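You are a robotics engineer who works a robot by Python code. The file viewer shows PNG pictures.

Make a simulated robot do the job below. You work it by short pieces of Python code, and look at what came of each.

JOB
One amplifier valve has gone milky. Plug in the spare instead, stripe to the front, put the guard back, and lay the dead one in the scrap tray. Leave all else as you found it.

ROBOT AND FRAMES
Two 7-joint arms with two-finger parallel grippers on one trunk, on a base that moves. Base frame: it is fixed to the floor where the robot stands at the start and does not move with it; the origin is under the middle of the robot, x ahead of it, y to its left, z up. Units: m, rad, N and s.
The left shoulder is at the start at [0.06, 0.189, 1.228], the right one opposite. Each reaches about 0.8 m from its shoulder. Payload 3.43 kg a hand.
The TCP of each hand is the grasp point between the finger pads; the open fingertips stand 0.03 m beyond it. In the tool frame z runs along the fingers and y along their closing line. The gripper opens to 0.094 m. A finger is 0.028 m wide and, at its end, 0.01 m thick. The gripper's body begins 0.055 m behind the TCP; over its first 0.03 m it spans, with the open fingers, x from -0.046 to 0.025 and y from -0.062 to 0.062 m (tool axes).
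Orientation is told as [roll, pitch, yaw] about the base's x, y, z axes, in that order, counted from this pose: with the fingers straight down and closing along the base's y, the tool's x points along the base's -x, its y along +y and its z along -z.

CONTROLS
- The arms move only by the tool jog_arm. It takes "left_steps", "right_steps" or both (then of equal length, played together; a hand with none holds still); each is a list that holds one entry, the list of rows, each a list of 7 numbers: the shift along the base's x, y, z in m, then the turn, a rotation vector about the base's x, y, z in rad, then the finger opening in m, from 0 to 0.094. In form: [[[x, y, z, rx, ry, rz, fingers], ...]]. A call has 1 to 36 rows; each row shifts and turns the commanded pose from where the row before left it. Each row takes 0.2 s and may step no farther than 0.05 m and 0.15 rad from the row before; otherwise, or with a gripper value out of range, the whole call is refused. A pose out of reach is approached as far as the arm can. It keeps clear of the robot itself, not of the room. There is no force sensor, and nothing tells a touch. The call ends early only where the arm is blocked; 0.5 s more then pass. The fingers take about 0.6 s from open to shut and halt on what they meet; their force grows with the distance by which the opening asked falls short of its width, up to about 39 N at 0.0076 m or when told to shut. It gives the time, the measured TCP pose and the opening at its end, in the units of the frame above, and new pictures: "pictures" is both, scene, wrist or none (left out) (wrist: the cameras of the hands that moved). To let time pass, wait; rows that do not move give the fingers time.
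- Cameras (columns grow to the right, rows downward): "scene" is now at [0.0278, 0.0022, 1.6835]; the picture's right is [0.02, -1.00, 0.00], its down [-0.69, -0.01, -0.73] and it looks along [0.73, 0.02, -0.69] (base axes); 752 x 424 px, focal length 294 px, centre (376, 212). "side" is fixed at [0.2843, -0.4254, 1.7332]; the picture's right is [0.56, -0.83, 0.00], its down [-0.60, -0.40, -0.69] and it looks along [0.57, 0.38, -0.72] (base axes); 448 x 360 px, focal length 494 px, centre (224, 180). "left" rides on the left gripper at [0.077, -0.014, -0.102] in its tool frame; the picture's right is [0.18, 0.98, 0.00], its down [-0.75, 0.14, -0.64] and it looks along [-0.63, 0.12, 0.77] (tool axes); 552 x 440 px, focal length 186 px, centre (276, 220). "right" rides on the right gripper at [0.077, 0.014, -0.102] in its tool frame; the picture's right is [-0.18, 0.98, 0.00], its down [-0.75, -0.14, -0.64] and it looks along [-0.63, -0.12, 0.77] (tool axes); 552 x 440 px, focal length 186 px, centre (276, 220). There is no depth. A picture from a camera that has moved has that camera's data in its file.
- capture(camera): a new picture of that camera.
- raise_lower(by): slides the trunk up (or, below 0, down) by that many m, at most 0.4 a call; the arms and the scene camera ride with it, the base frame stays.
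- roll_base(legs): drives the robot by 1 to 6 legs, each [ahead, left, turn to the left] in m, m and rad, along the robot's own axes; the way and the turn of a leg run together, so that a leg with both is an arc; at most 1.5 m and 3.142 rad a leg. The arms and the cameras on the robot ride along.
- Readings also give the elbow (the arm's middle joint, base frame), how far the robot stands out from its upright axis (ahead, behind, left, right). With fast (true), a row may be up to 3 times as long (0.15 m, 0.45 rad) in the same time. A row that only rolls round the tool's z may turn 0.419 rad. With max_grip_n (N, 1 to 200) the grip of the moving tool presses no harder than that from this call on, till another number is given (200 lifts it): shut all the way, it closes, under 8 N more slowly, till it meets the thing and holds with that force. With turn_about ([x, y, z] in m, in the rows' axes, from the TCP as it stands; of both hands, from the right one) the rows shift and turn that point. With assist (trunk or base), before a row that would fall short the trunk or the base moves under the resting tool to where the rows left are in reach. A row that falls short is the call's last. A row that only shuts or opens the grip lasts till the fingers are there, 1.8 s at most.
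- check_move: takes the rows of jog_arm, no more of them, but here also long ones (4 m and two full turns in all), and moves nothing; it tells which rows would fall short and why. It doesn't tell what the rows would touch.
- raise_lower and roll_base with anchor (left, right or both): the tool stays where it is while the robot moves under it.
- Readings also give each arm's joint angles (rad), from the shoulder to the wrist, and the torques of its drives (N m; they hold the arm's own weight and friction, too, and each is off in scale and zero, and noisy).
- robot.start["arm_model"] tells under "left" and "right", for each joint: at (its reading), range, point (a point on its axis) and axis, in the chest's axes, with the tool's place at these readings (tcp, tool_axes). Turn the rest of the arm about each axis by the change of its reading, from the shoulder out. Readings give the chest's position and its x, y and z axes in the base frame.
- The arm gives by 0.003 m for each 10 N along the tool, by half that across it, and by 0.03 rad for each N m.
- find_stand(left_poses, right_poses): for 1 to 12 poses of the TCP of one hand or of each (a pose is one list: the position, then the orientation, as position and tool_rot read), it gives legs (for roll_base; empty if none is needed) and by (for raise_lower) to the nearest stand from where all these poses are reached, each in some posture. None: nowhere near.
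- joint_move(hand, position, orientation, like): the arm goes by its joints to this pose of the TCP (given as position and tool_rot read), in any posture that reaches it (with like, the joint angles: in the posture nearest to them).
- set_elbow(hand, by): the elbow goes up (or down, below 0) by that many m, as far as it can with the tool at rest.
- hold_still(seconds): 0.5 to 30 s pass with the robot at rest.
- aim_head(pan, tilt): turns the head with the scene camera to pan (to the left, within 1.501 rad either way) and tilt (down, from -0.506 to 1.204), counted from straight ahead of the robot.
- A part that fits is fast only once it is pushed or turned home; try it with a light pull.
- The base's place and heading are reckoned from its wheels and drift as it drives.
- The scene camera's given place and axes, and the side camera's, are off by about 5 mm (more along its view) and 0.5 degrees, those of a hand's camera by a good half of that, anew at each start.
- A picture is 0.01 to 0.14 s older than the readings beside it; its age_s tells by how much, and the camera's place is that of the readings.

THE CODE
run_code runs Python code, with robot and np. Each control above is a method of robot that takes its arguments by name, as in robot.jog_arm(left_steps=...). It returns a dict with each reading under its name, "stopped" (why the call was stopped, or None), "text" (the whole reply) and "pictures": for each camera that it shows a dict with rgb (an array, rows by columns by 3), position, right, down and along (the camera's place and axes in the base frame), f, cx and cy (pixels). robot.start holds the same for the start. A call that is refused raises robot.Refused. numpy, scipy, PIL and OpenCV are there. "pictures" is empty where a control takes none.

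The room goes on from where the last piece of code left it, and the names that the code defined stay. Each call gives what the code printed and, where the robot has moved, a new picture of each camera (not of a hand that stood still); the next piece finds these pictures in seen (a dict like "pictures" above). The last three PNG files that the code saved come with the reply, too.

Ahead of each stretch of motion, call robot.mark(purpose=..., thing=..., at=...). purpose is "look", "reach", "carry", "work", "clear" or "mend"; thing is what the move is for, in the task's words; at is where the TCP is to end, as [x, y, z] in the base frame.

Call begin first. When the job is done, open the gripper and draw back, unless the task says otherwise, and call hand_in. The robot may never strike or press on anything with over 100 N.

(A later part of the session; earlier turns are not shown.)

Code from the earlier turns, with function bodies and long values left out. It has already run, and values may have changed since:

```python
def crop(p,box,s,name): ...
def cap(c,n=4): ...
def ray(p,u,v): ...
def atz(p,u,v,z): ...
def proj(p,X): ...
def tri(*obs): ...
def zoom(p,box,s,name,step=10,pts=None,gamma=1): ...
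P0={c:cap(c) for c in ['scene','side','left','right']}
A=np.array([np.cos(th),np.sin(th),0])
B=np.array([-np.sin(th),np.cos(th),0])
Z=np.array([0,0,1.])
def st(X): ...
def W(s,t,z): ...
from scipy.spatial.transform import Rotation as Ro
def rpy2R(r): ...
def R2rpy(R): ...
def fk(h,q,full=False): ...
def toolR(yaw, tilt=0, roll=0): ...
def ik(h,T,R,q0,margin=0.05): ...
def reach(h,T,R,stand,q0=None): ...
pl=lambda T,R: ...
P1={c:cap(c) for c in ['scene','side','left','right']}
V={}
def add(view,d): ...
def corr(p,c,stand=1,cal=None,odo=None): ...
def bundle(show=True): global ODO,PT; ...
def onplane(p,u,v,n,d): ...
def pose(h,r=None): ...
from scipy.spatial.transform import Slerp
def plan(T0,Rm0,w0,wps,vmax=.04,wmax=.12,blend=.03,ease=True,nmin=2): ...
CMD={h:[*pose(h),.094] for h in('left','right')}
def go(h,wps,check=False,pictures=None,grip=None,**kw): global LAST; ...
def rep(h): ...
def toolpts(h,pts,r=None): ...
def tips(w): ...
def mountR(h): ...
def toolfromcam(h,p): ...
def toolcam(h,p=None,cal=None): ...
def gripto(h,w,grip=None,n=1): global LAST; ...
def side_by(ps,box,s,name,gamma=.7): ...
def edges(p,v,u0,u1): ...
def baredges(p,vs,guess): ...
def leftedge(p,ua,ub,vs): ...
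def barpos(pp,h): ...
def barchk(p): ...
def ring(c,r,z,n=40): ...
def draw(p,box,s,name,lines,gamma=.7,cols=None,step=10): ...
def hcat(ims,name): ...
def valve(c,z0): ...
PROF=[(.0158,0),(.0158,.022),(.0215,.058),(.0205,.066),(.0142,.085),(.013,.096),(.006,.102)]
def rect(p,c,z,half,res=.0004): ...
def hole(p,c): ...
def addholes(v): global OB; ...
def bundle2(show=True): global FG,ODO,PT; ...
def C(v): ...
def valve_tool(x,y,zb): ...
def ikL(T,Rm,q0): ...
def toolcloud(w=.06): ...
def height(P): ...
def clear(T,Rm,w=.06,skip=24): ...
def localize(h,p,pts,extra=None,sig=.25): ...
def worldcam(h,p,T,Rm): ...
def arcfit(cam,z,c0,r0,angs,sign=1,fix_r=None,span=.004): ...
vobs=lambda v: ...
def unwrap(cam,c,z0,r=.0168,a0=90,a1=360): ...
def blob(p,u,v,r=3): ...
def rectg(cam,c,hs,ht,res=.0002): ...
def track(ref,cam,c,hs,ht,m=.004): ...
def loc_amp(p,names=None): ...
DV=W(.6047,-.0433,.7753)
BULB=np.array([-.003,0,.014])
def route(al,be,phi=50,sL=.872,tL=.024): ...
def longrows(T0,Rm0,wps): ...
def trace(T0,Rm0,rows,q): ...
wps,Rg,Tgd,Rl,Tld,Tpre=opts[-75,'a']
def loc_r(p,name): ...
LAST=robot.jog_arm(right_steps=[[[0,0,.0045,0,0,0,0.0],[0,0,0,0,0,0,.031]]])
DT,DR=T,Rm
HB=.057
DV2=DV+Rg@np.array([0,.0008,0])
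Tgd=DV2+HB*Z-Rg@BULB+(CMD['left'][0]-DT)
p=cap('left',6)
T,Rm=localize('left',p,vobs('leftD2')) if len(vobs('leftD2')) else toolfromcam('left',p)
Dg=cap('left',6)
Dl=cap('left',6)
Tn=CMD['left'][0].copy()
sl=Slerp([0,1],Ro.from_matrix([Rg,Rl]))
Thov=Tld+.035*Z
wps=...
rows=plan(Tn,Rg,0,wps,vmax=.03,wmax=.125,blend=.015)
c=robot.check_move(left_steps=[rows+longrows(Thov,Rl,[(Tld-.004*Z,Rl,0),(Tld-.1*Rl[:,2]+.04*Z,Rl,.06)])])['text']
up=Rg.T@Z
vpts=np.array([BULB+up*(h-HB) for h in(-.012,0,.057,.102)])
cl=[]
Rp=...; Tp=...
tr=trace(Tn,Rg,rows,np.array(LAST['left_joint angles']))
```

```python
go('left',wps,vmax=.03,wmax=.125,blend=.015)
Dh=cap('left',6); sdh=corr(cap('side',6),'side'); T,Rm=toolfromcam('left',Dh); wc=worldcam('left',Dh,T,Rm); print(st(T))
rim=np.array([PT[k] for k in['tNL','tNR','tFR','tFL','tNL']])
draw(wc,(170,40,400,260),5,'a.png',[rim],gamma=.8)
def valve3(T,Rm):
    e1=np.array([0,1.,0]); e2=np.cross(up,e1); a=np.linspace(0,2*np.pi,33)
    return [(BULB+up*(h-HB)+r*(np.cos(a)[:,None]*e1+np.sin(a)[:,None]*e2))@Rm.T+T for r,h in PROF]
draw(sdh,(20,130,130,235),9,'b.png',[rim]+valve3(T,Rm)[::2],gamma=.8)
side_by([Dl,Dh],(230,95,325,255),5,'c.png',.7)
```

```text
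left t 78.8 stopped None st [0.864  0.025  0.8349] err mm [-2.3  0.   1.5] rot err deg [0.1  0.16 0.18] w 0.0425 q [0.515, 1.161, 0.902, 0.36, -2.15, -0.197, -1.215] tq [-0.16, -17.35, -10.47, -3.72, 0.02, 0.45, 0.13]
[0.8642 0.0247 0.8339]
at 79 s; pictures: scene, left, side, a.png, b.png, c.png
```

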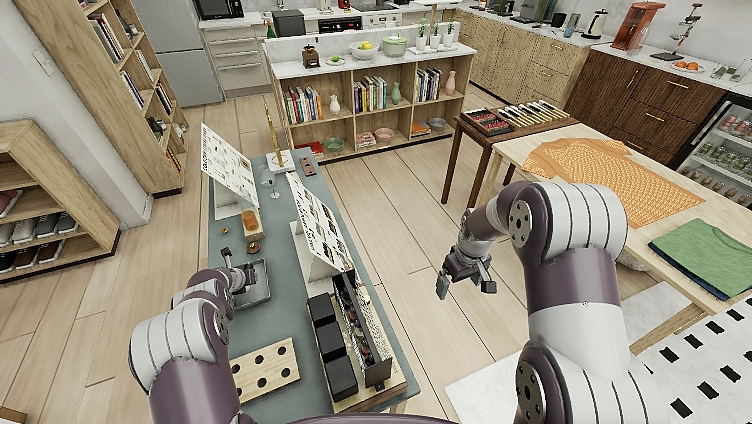

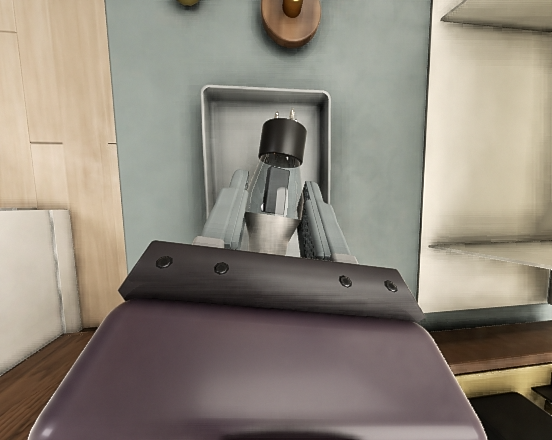

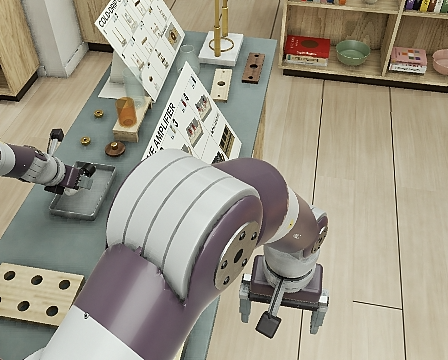

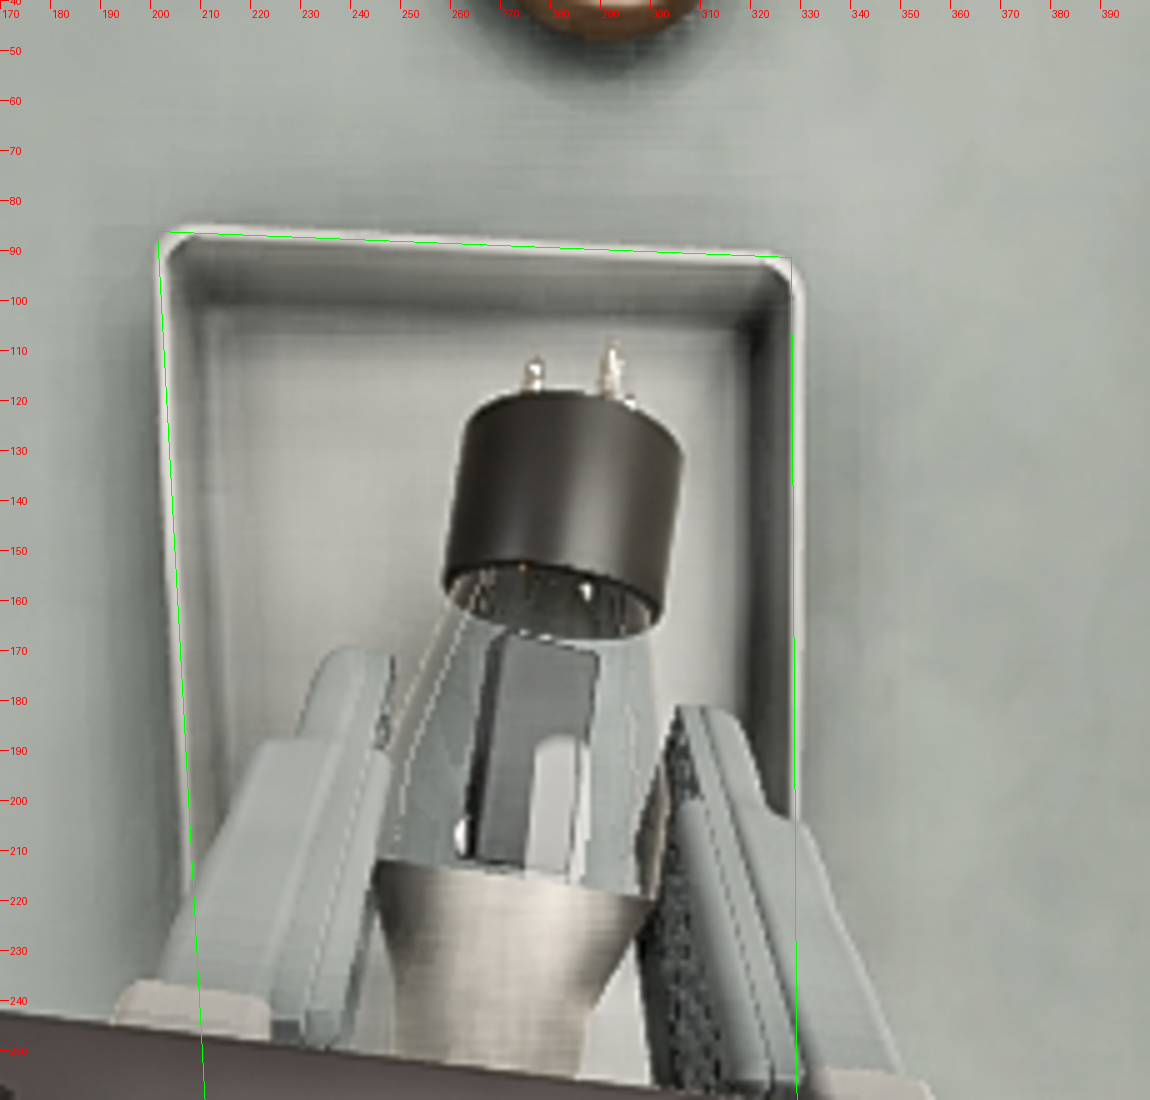

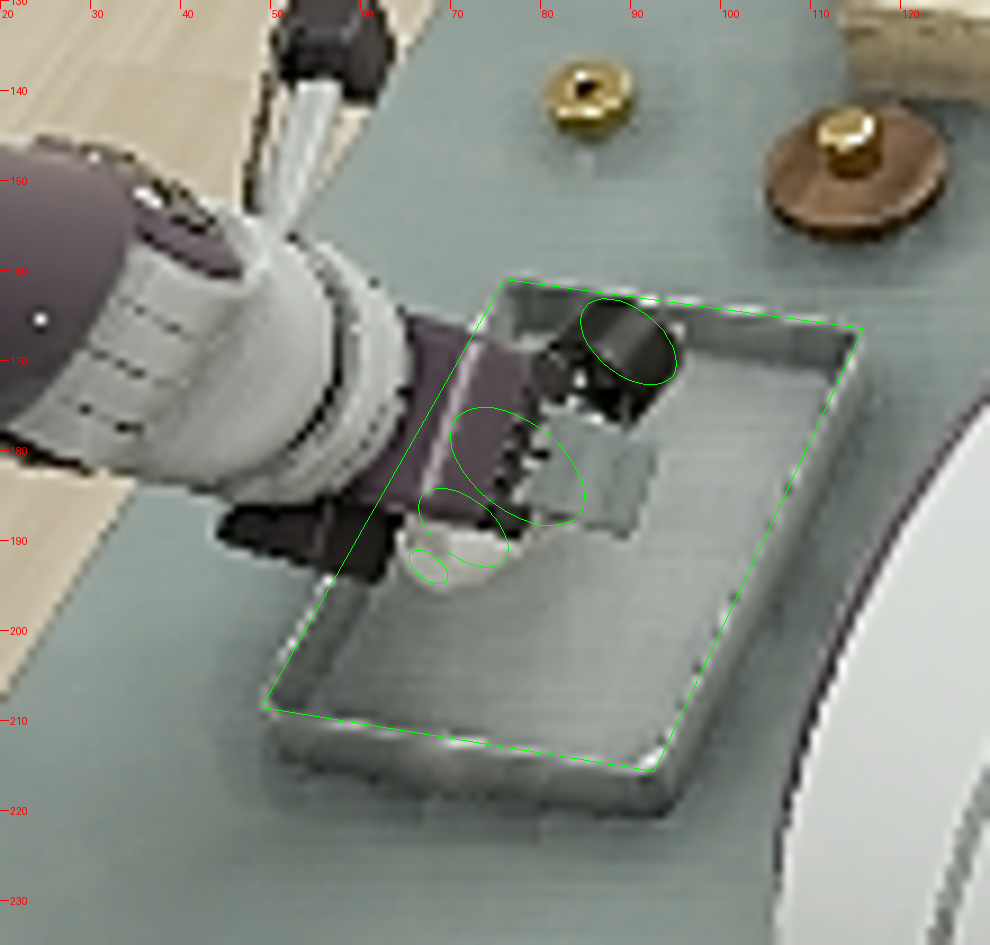

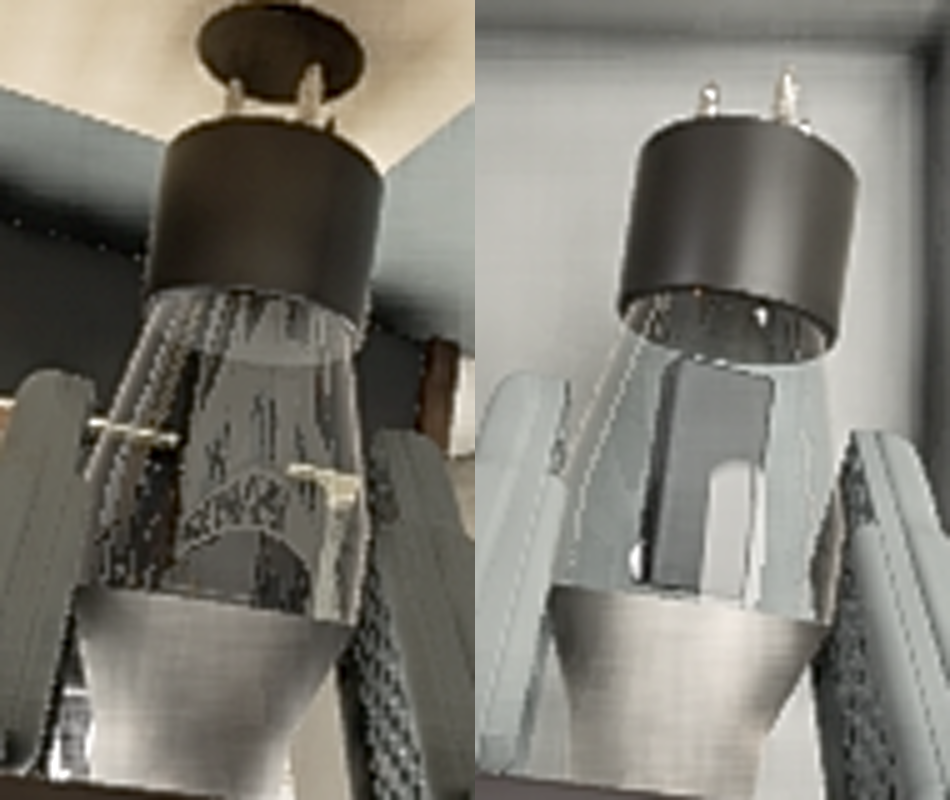

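```python
print('floor',st(onplane(wc,250,102,A,.9725)),st(onplane(wc,212,140,B,.078)),st(onplane(wc,319,150,B,-.034)))
bz=(T+Rm@BULB)[2]; print('bulb z',bz)
T0=CMD['left'][0].copy(); drop=bz-(.7635+.0218)
go('left',[(T0+W(.002,-.001,-(drop-.004)),Rl,0)],vmax=.012)
q1=LAST; pa=cap('left',4); print(st(toolfromcam('left',pa)[0]))
go('left',[(T0+W(.002,-.001,-(drop+.0015)),Rl,0)],vmax=.003)
pb=cap('left',4); print(st(toolfromcam('left',pb)[0]))
side_by([Dh,pa,pb],(195,75,345,255),3.3,'a.png',.8)
```

```text
floor [0.9725 0.0391 0.7666] [0.9368 0.078  0.7634] [ 0.9294 -0.034   0.7578]
bulb z 0.8208133576965121
left t 80.1 stopped None st [0.8667 0.0238 0.8023] err mm [-1.6 -0.2  0.4] rot err deg [0.06 0.15 0.15] w 0.0425 q [0.513, 1.339, 0.773, 0.312, -2.152, -0.197, -1.211] tq [0.07, -17.51, -9.72, -3.81, 0.1, 0.41, 0.14]
[0.8678 0.0234 0.8031]
left t 81.2 stopped None st [0.8675 0.0248 0.7997] err mm [-0.7  0.8  3.3] rot err deg [0.09 0.04 0.21] w 0.0425 q [0.513, 1.361, 0.759, 0.302, -2.15, -0.195, -1.213] tq [-0.36, -13.6, -8.23, -2.45, -0.05, 0.12, 0.23]
[0.8672 0.0243 0.7988]
at 81 s; pictures: scene, left, side, a.png
```

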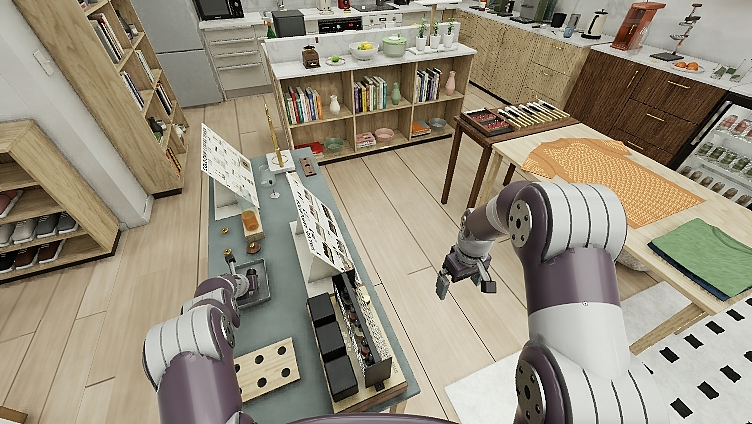

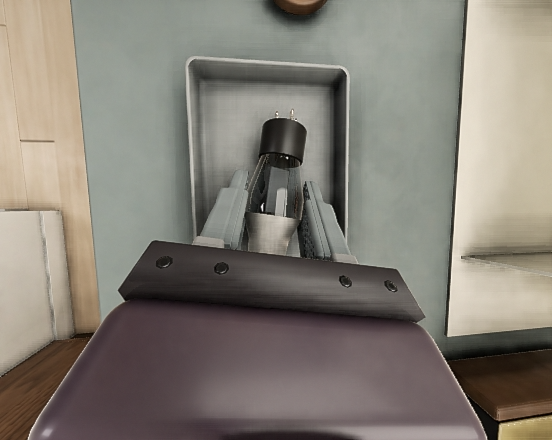

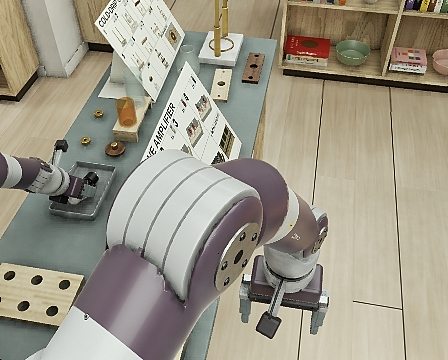

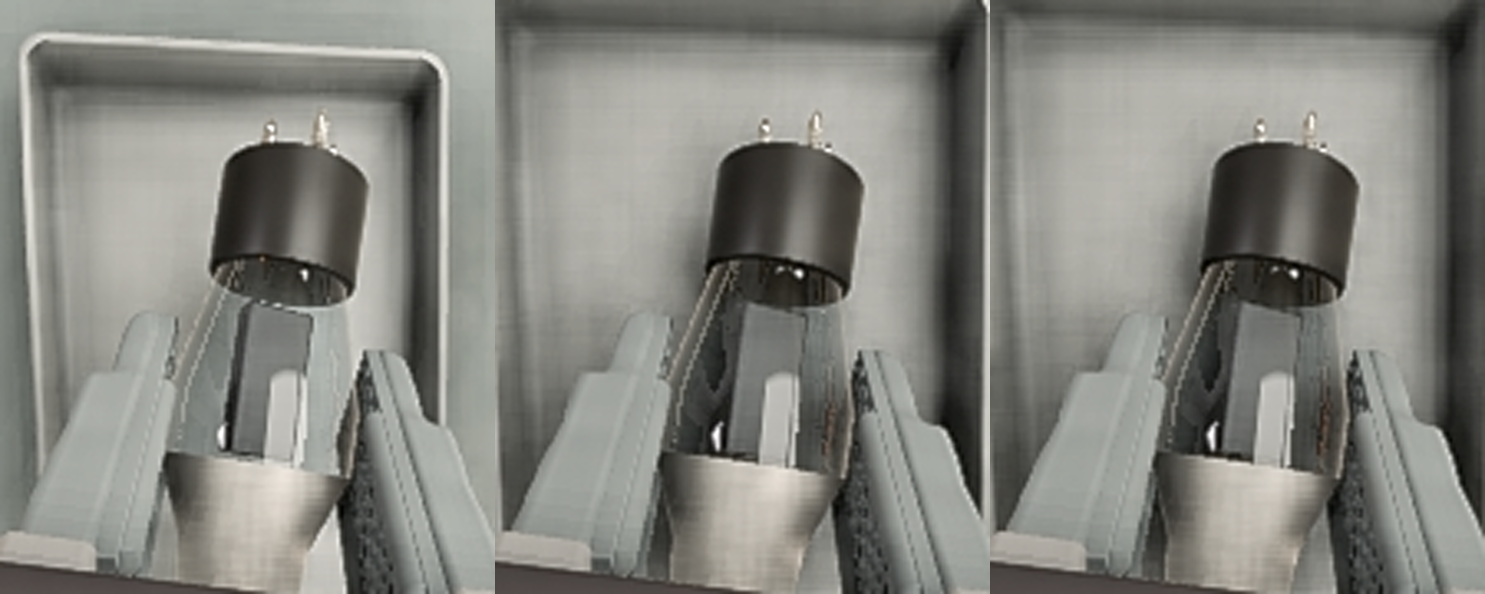

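```python
T0=CMD['left'][0].copy(); Tfin=T0+W(-.14,.01,.16)
robot.mark(purpose="clear",thing="dead valve",at=list(map(float,Tfin)))
LAST=robot.jog_arm(left_steps=[[[0,0,.0022,0,0,0,0.0],[0,0,0,0,0,0,.060]]]); CMD['left']=[T0+.0022*Z,Rl,.06]; rep('left')
pc=cap('left',4)
wps=[(T0+W(-.03,.004,.06),Rl,.06),(Tfin,Rl,.094)]
go('left',wps,check=True,vmax=.035)
go('left',wps,vmax=.035,blend=.02)
FIN={c:cap(c,6) for c in['scene','side','left','right']}
zoom(FIN['side'],(30,130,135,235),9,'a.png',gamma=.8)
zoom(FIN['left'],(190,40,370,200),6,'b.png',gamma=.8)
side_by([P0['side'],FIN['side']],(0,0,300,345),2.4,'c.png',1)
```

```text
left t 81.9 stopped None st [0.8661 0.0244 0.798 ] err mm [-2.2  0.4 -0.6] rot err deg [0.09 0.04 0.21] w 0.0595 q [0.513, 1.353, 0.777, 0.293, -2.145, -0.195, -1.218] tq [-0.07, -16.41, -10.28, -3.09, -0.11, 0.27, 0.22]
8 rows every row is in reach
left t 84.6 stopped None st [0.7275 0.0341 0.9548] err mm [-0.8  0.1 -1.6] rot err deg [0.36 0.1  0.3 ] w 0.0916 q [0.585, 0.058, 1.686, 0.81, -1.503, -0.199, -1.932] tq [-0.12, -9.72, -10.71, -3.1, -0.09, -0.21, 0.23]
at 85 s; pictures: scene, left, side, a.png, b.png, c.png
```

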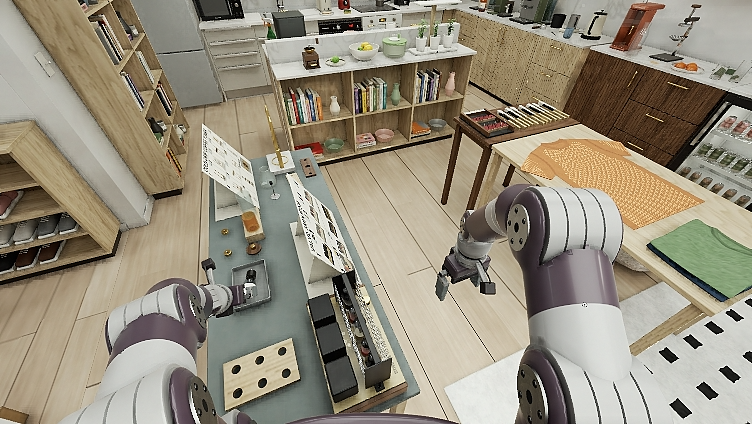

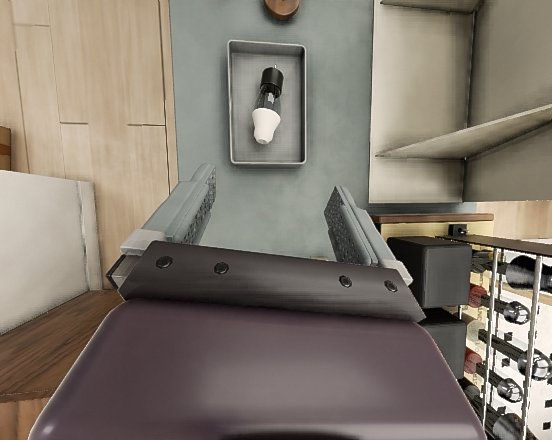

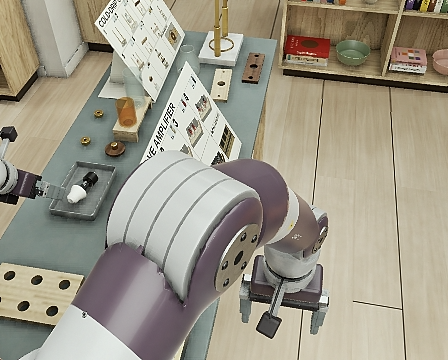

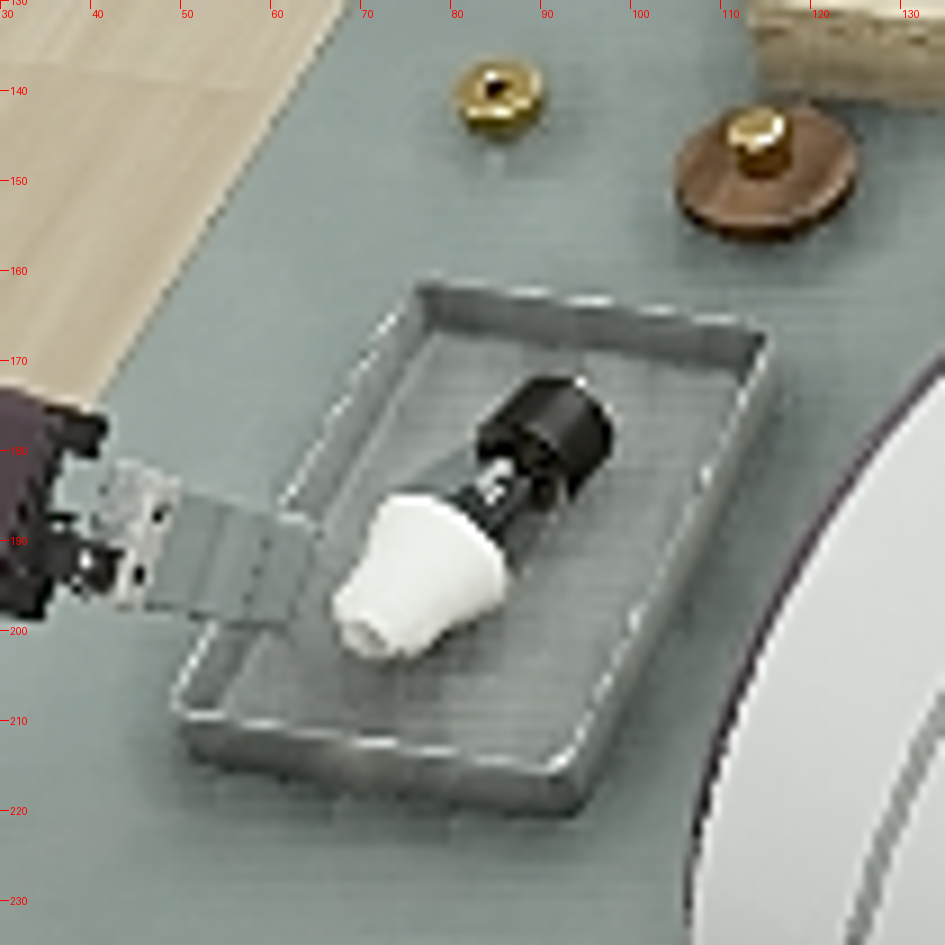

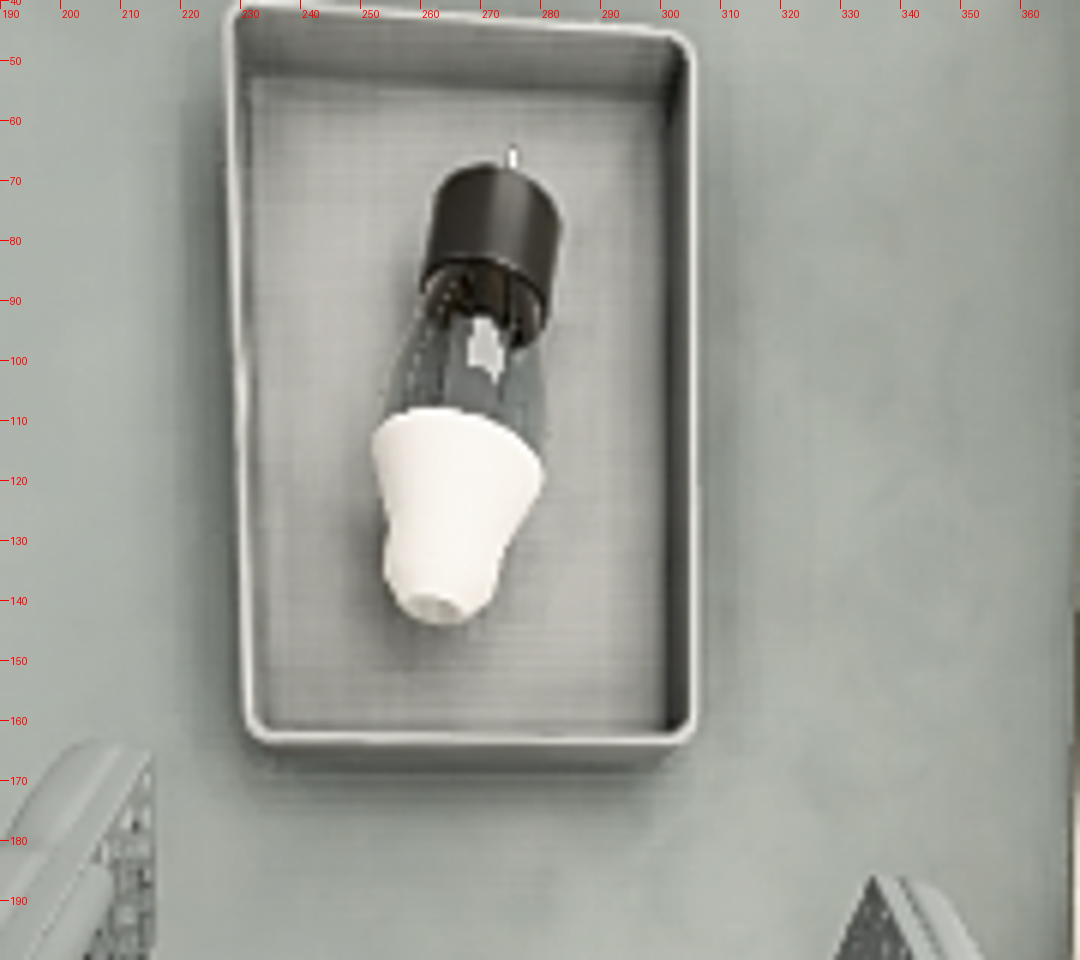

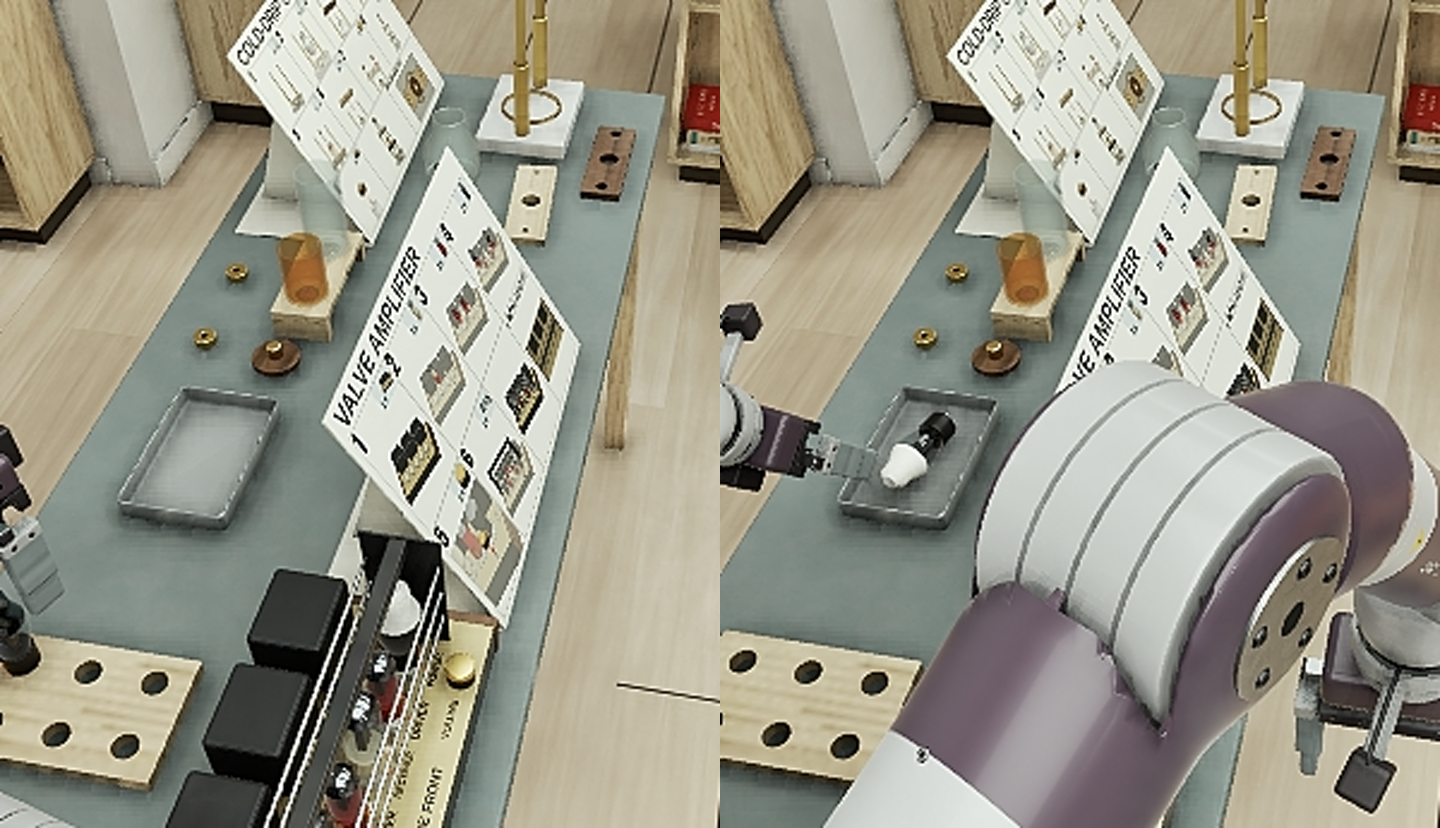

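```python
zoom(FIN['left'],(420,205,552,345),8,'a.png',gamma=.6)
zoom(FIN['right'],(380,0,480,60),10,'b.png',gamma=.6)
side_by([P1['scene'],FIN['scene']],(215,240,415,415),3.5,'c.png',.8)
```

```text
at 85 s; pictures: a.png, b.png, c.png
```

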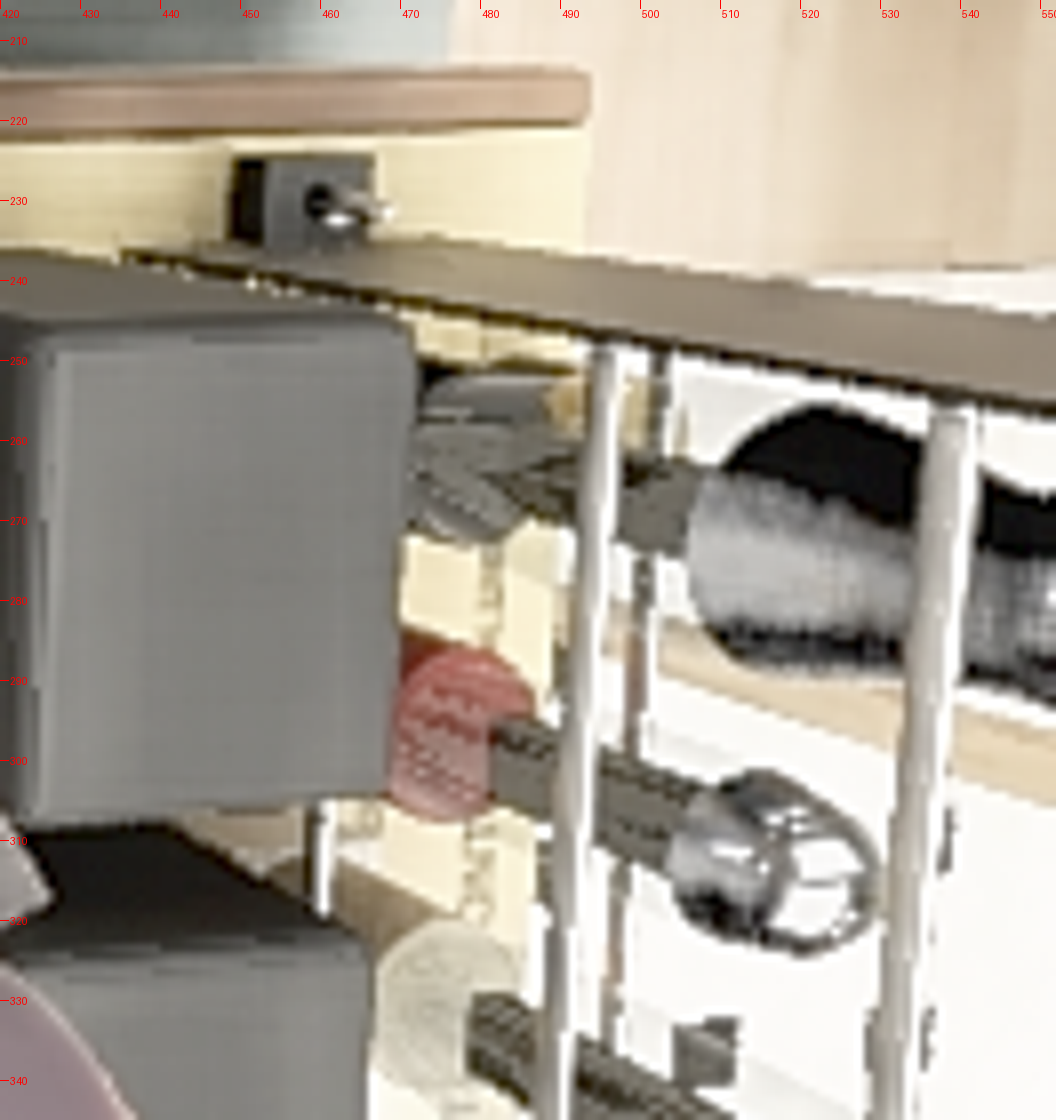

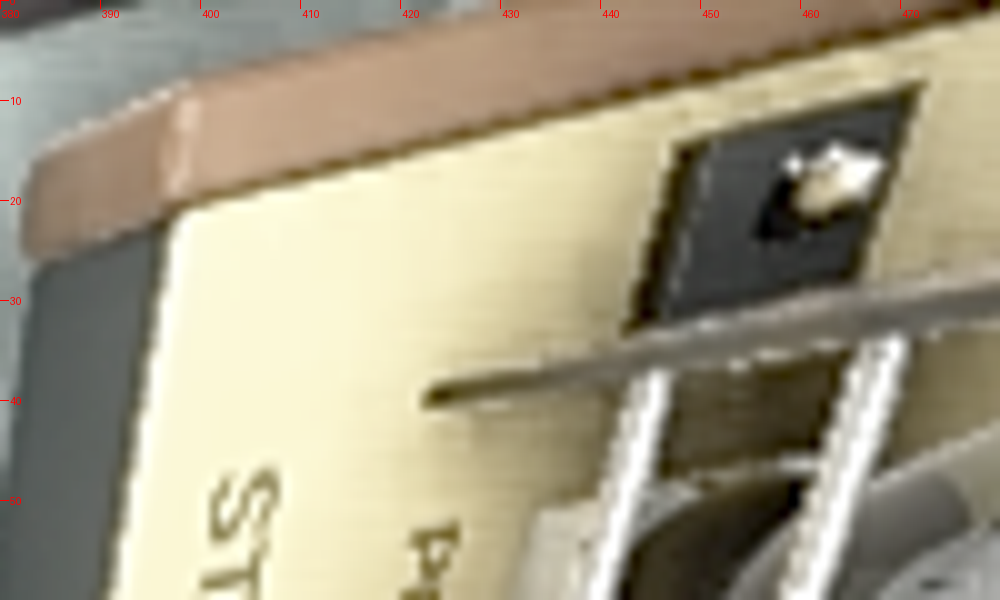

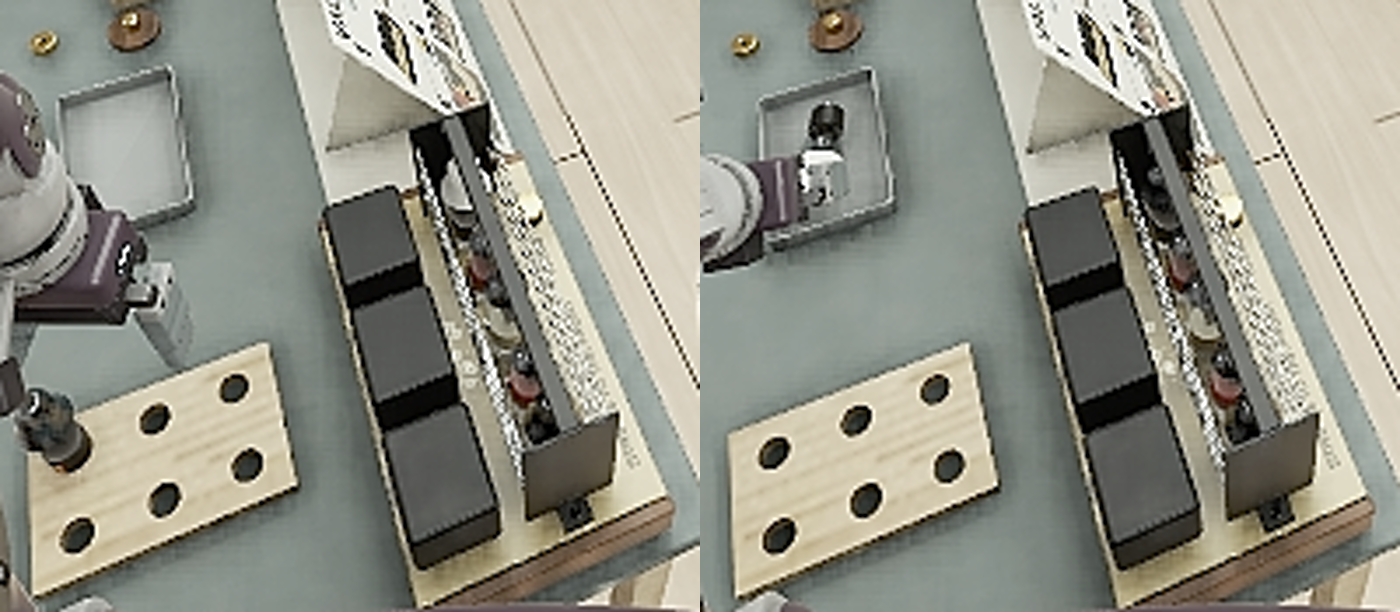

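Request:
hand_in()

```text
Handed in.
```

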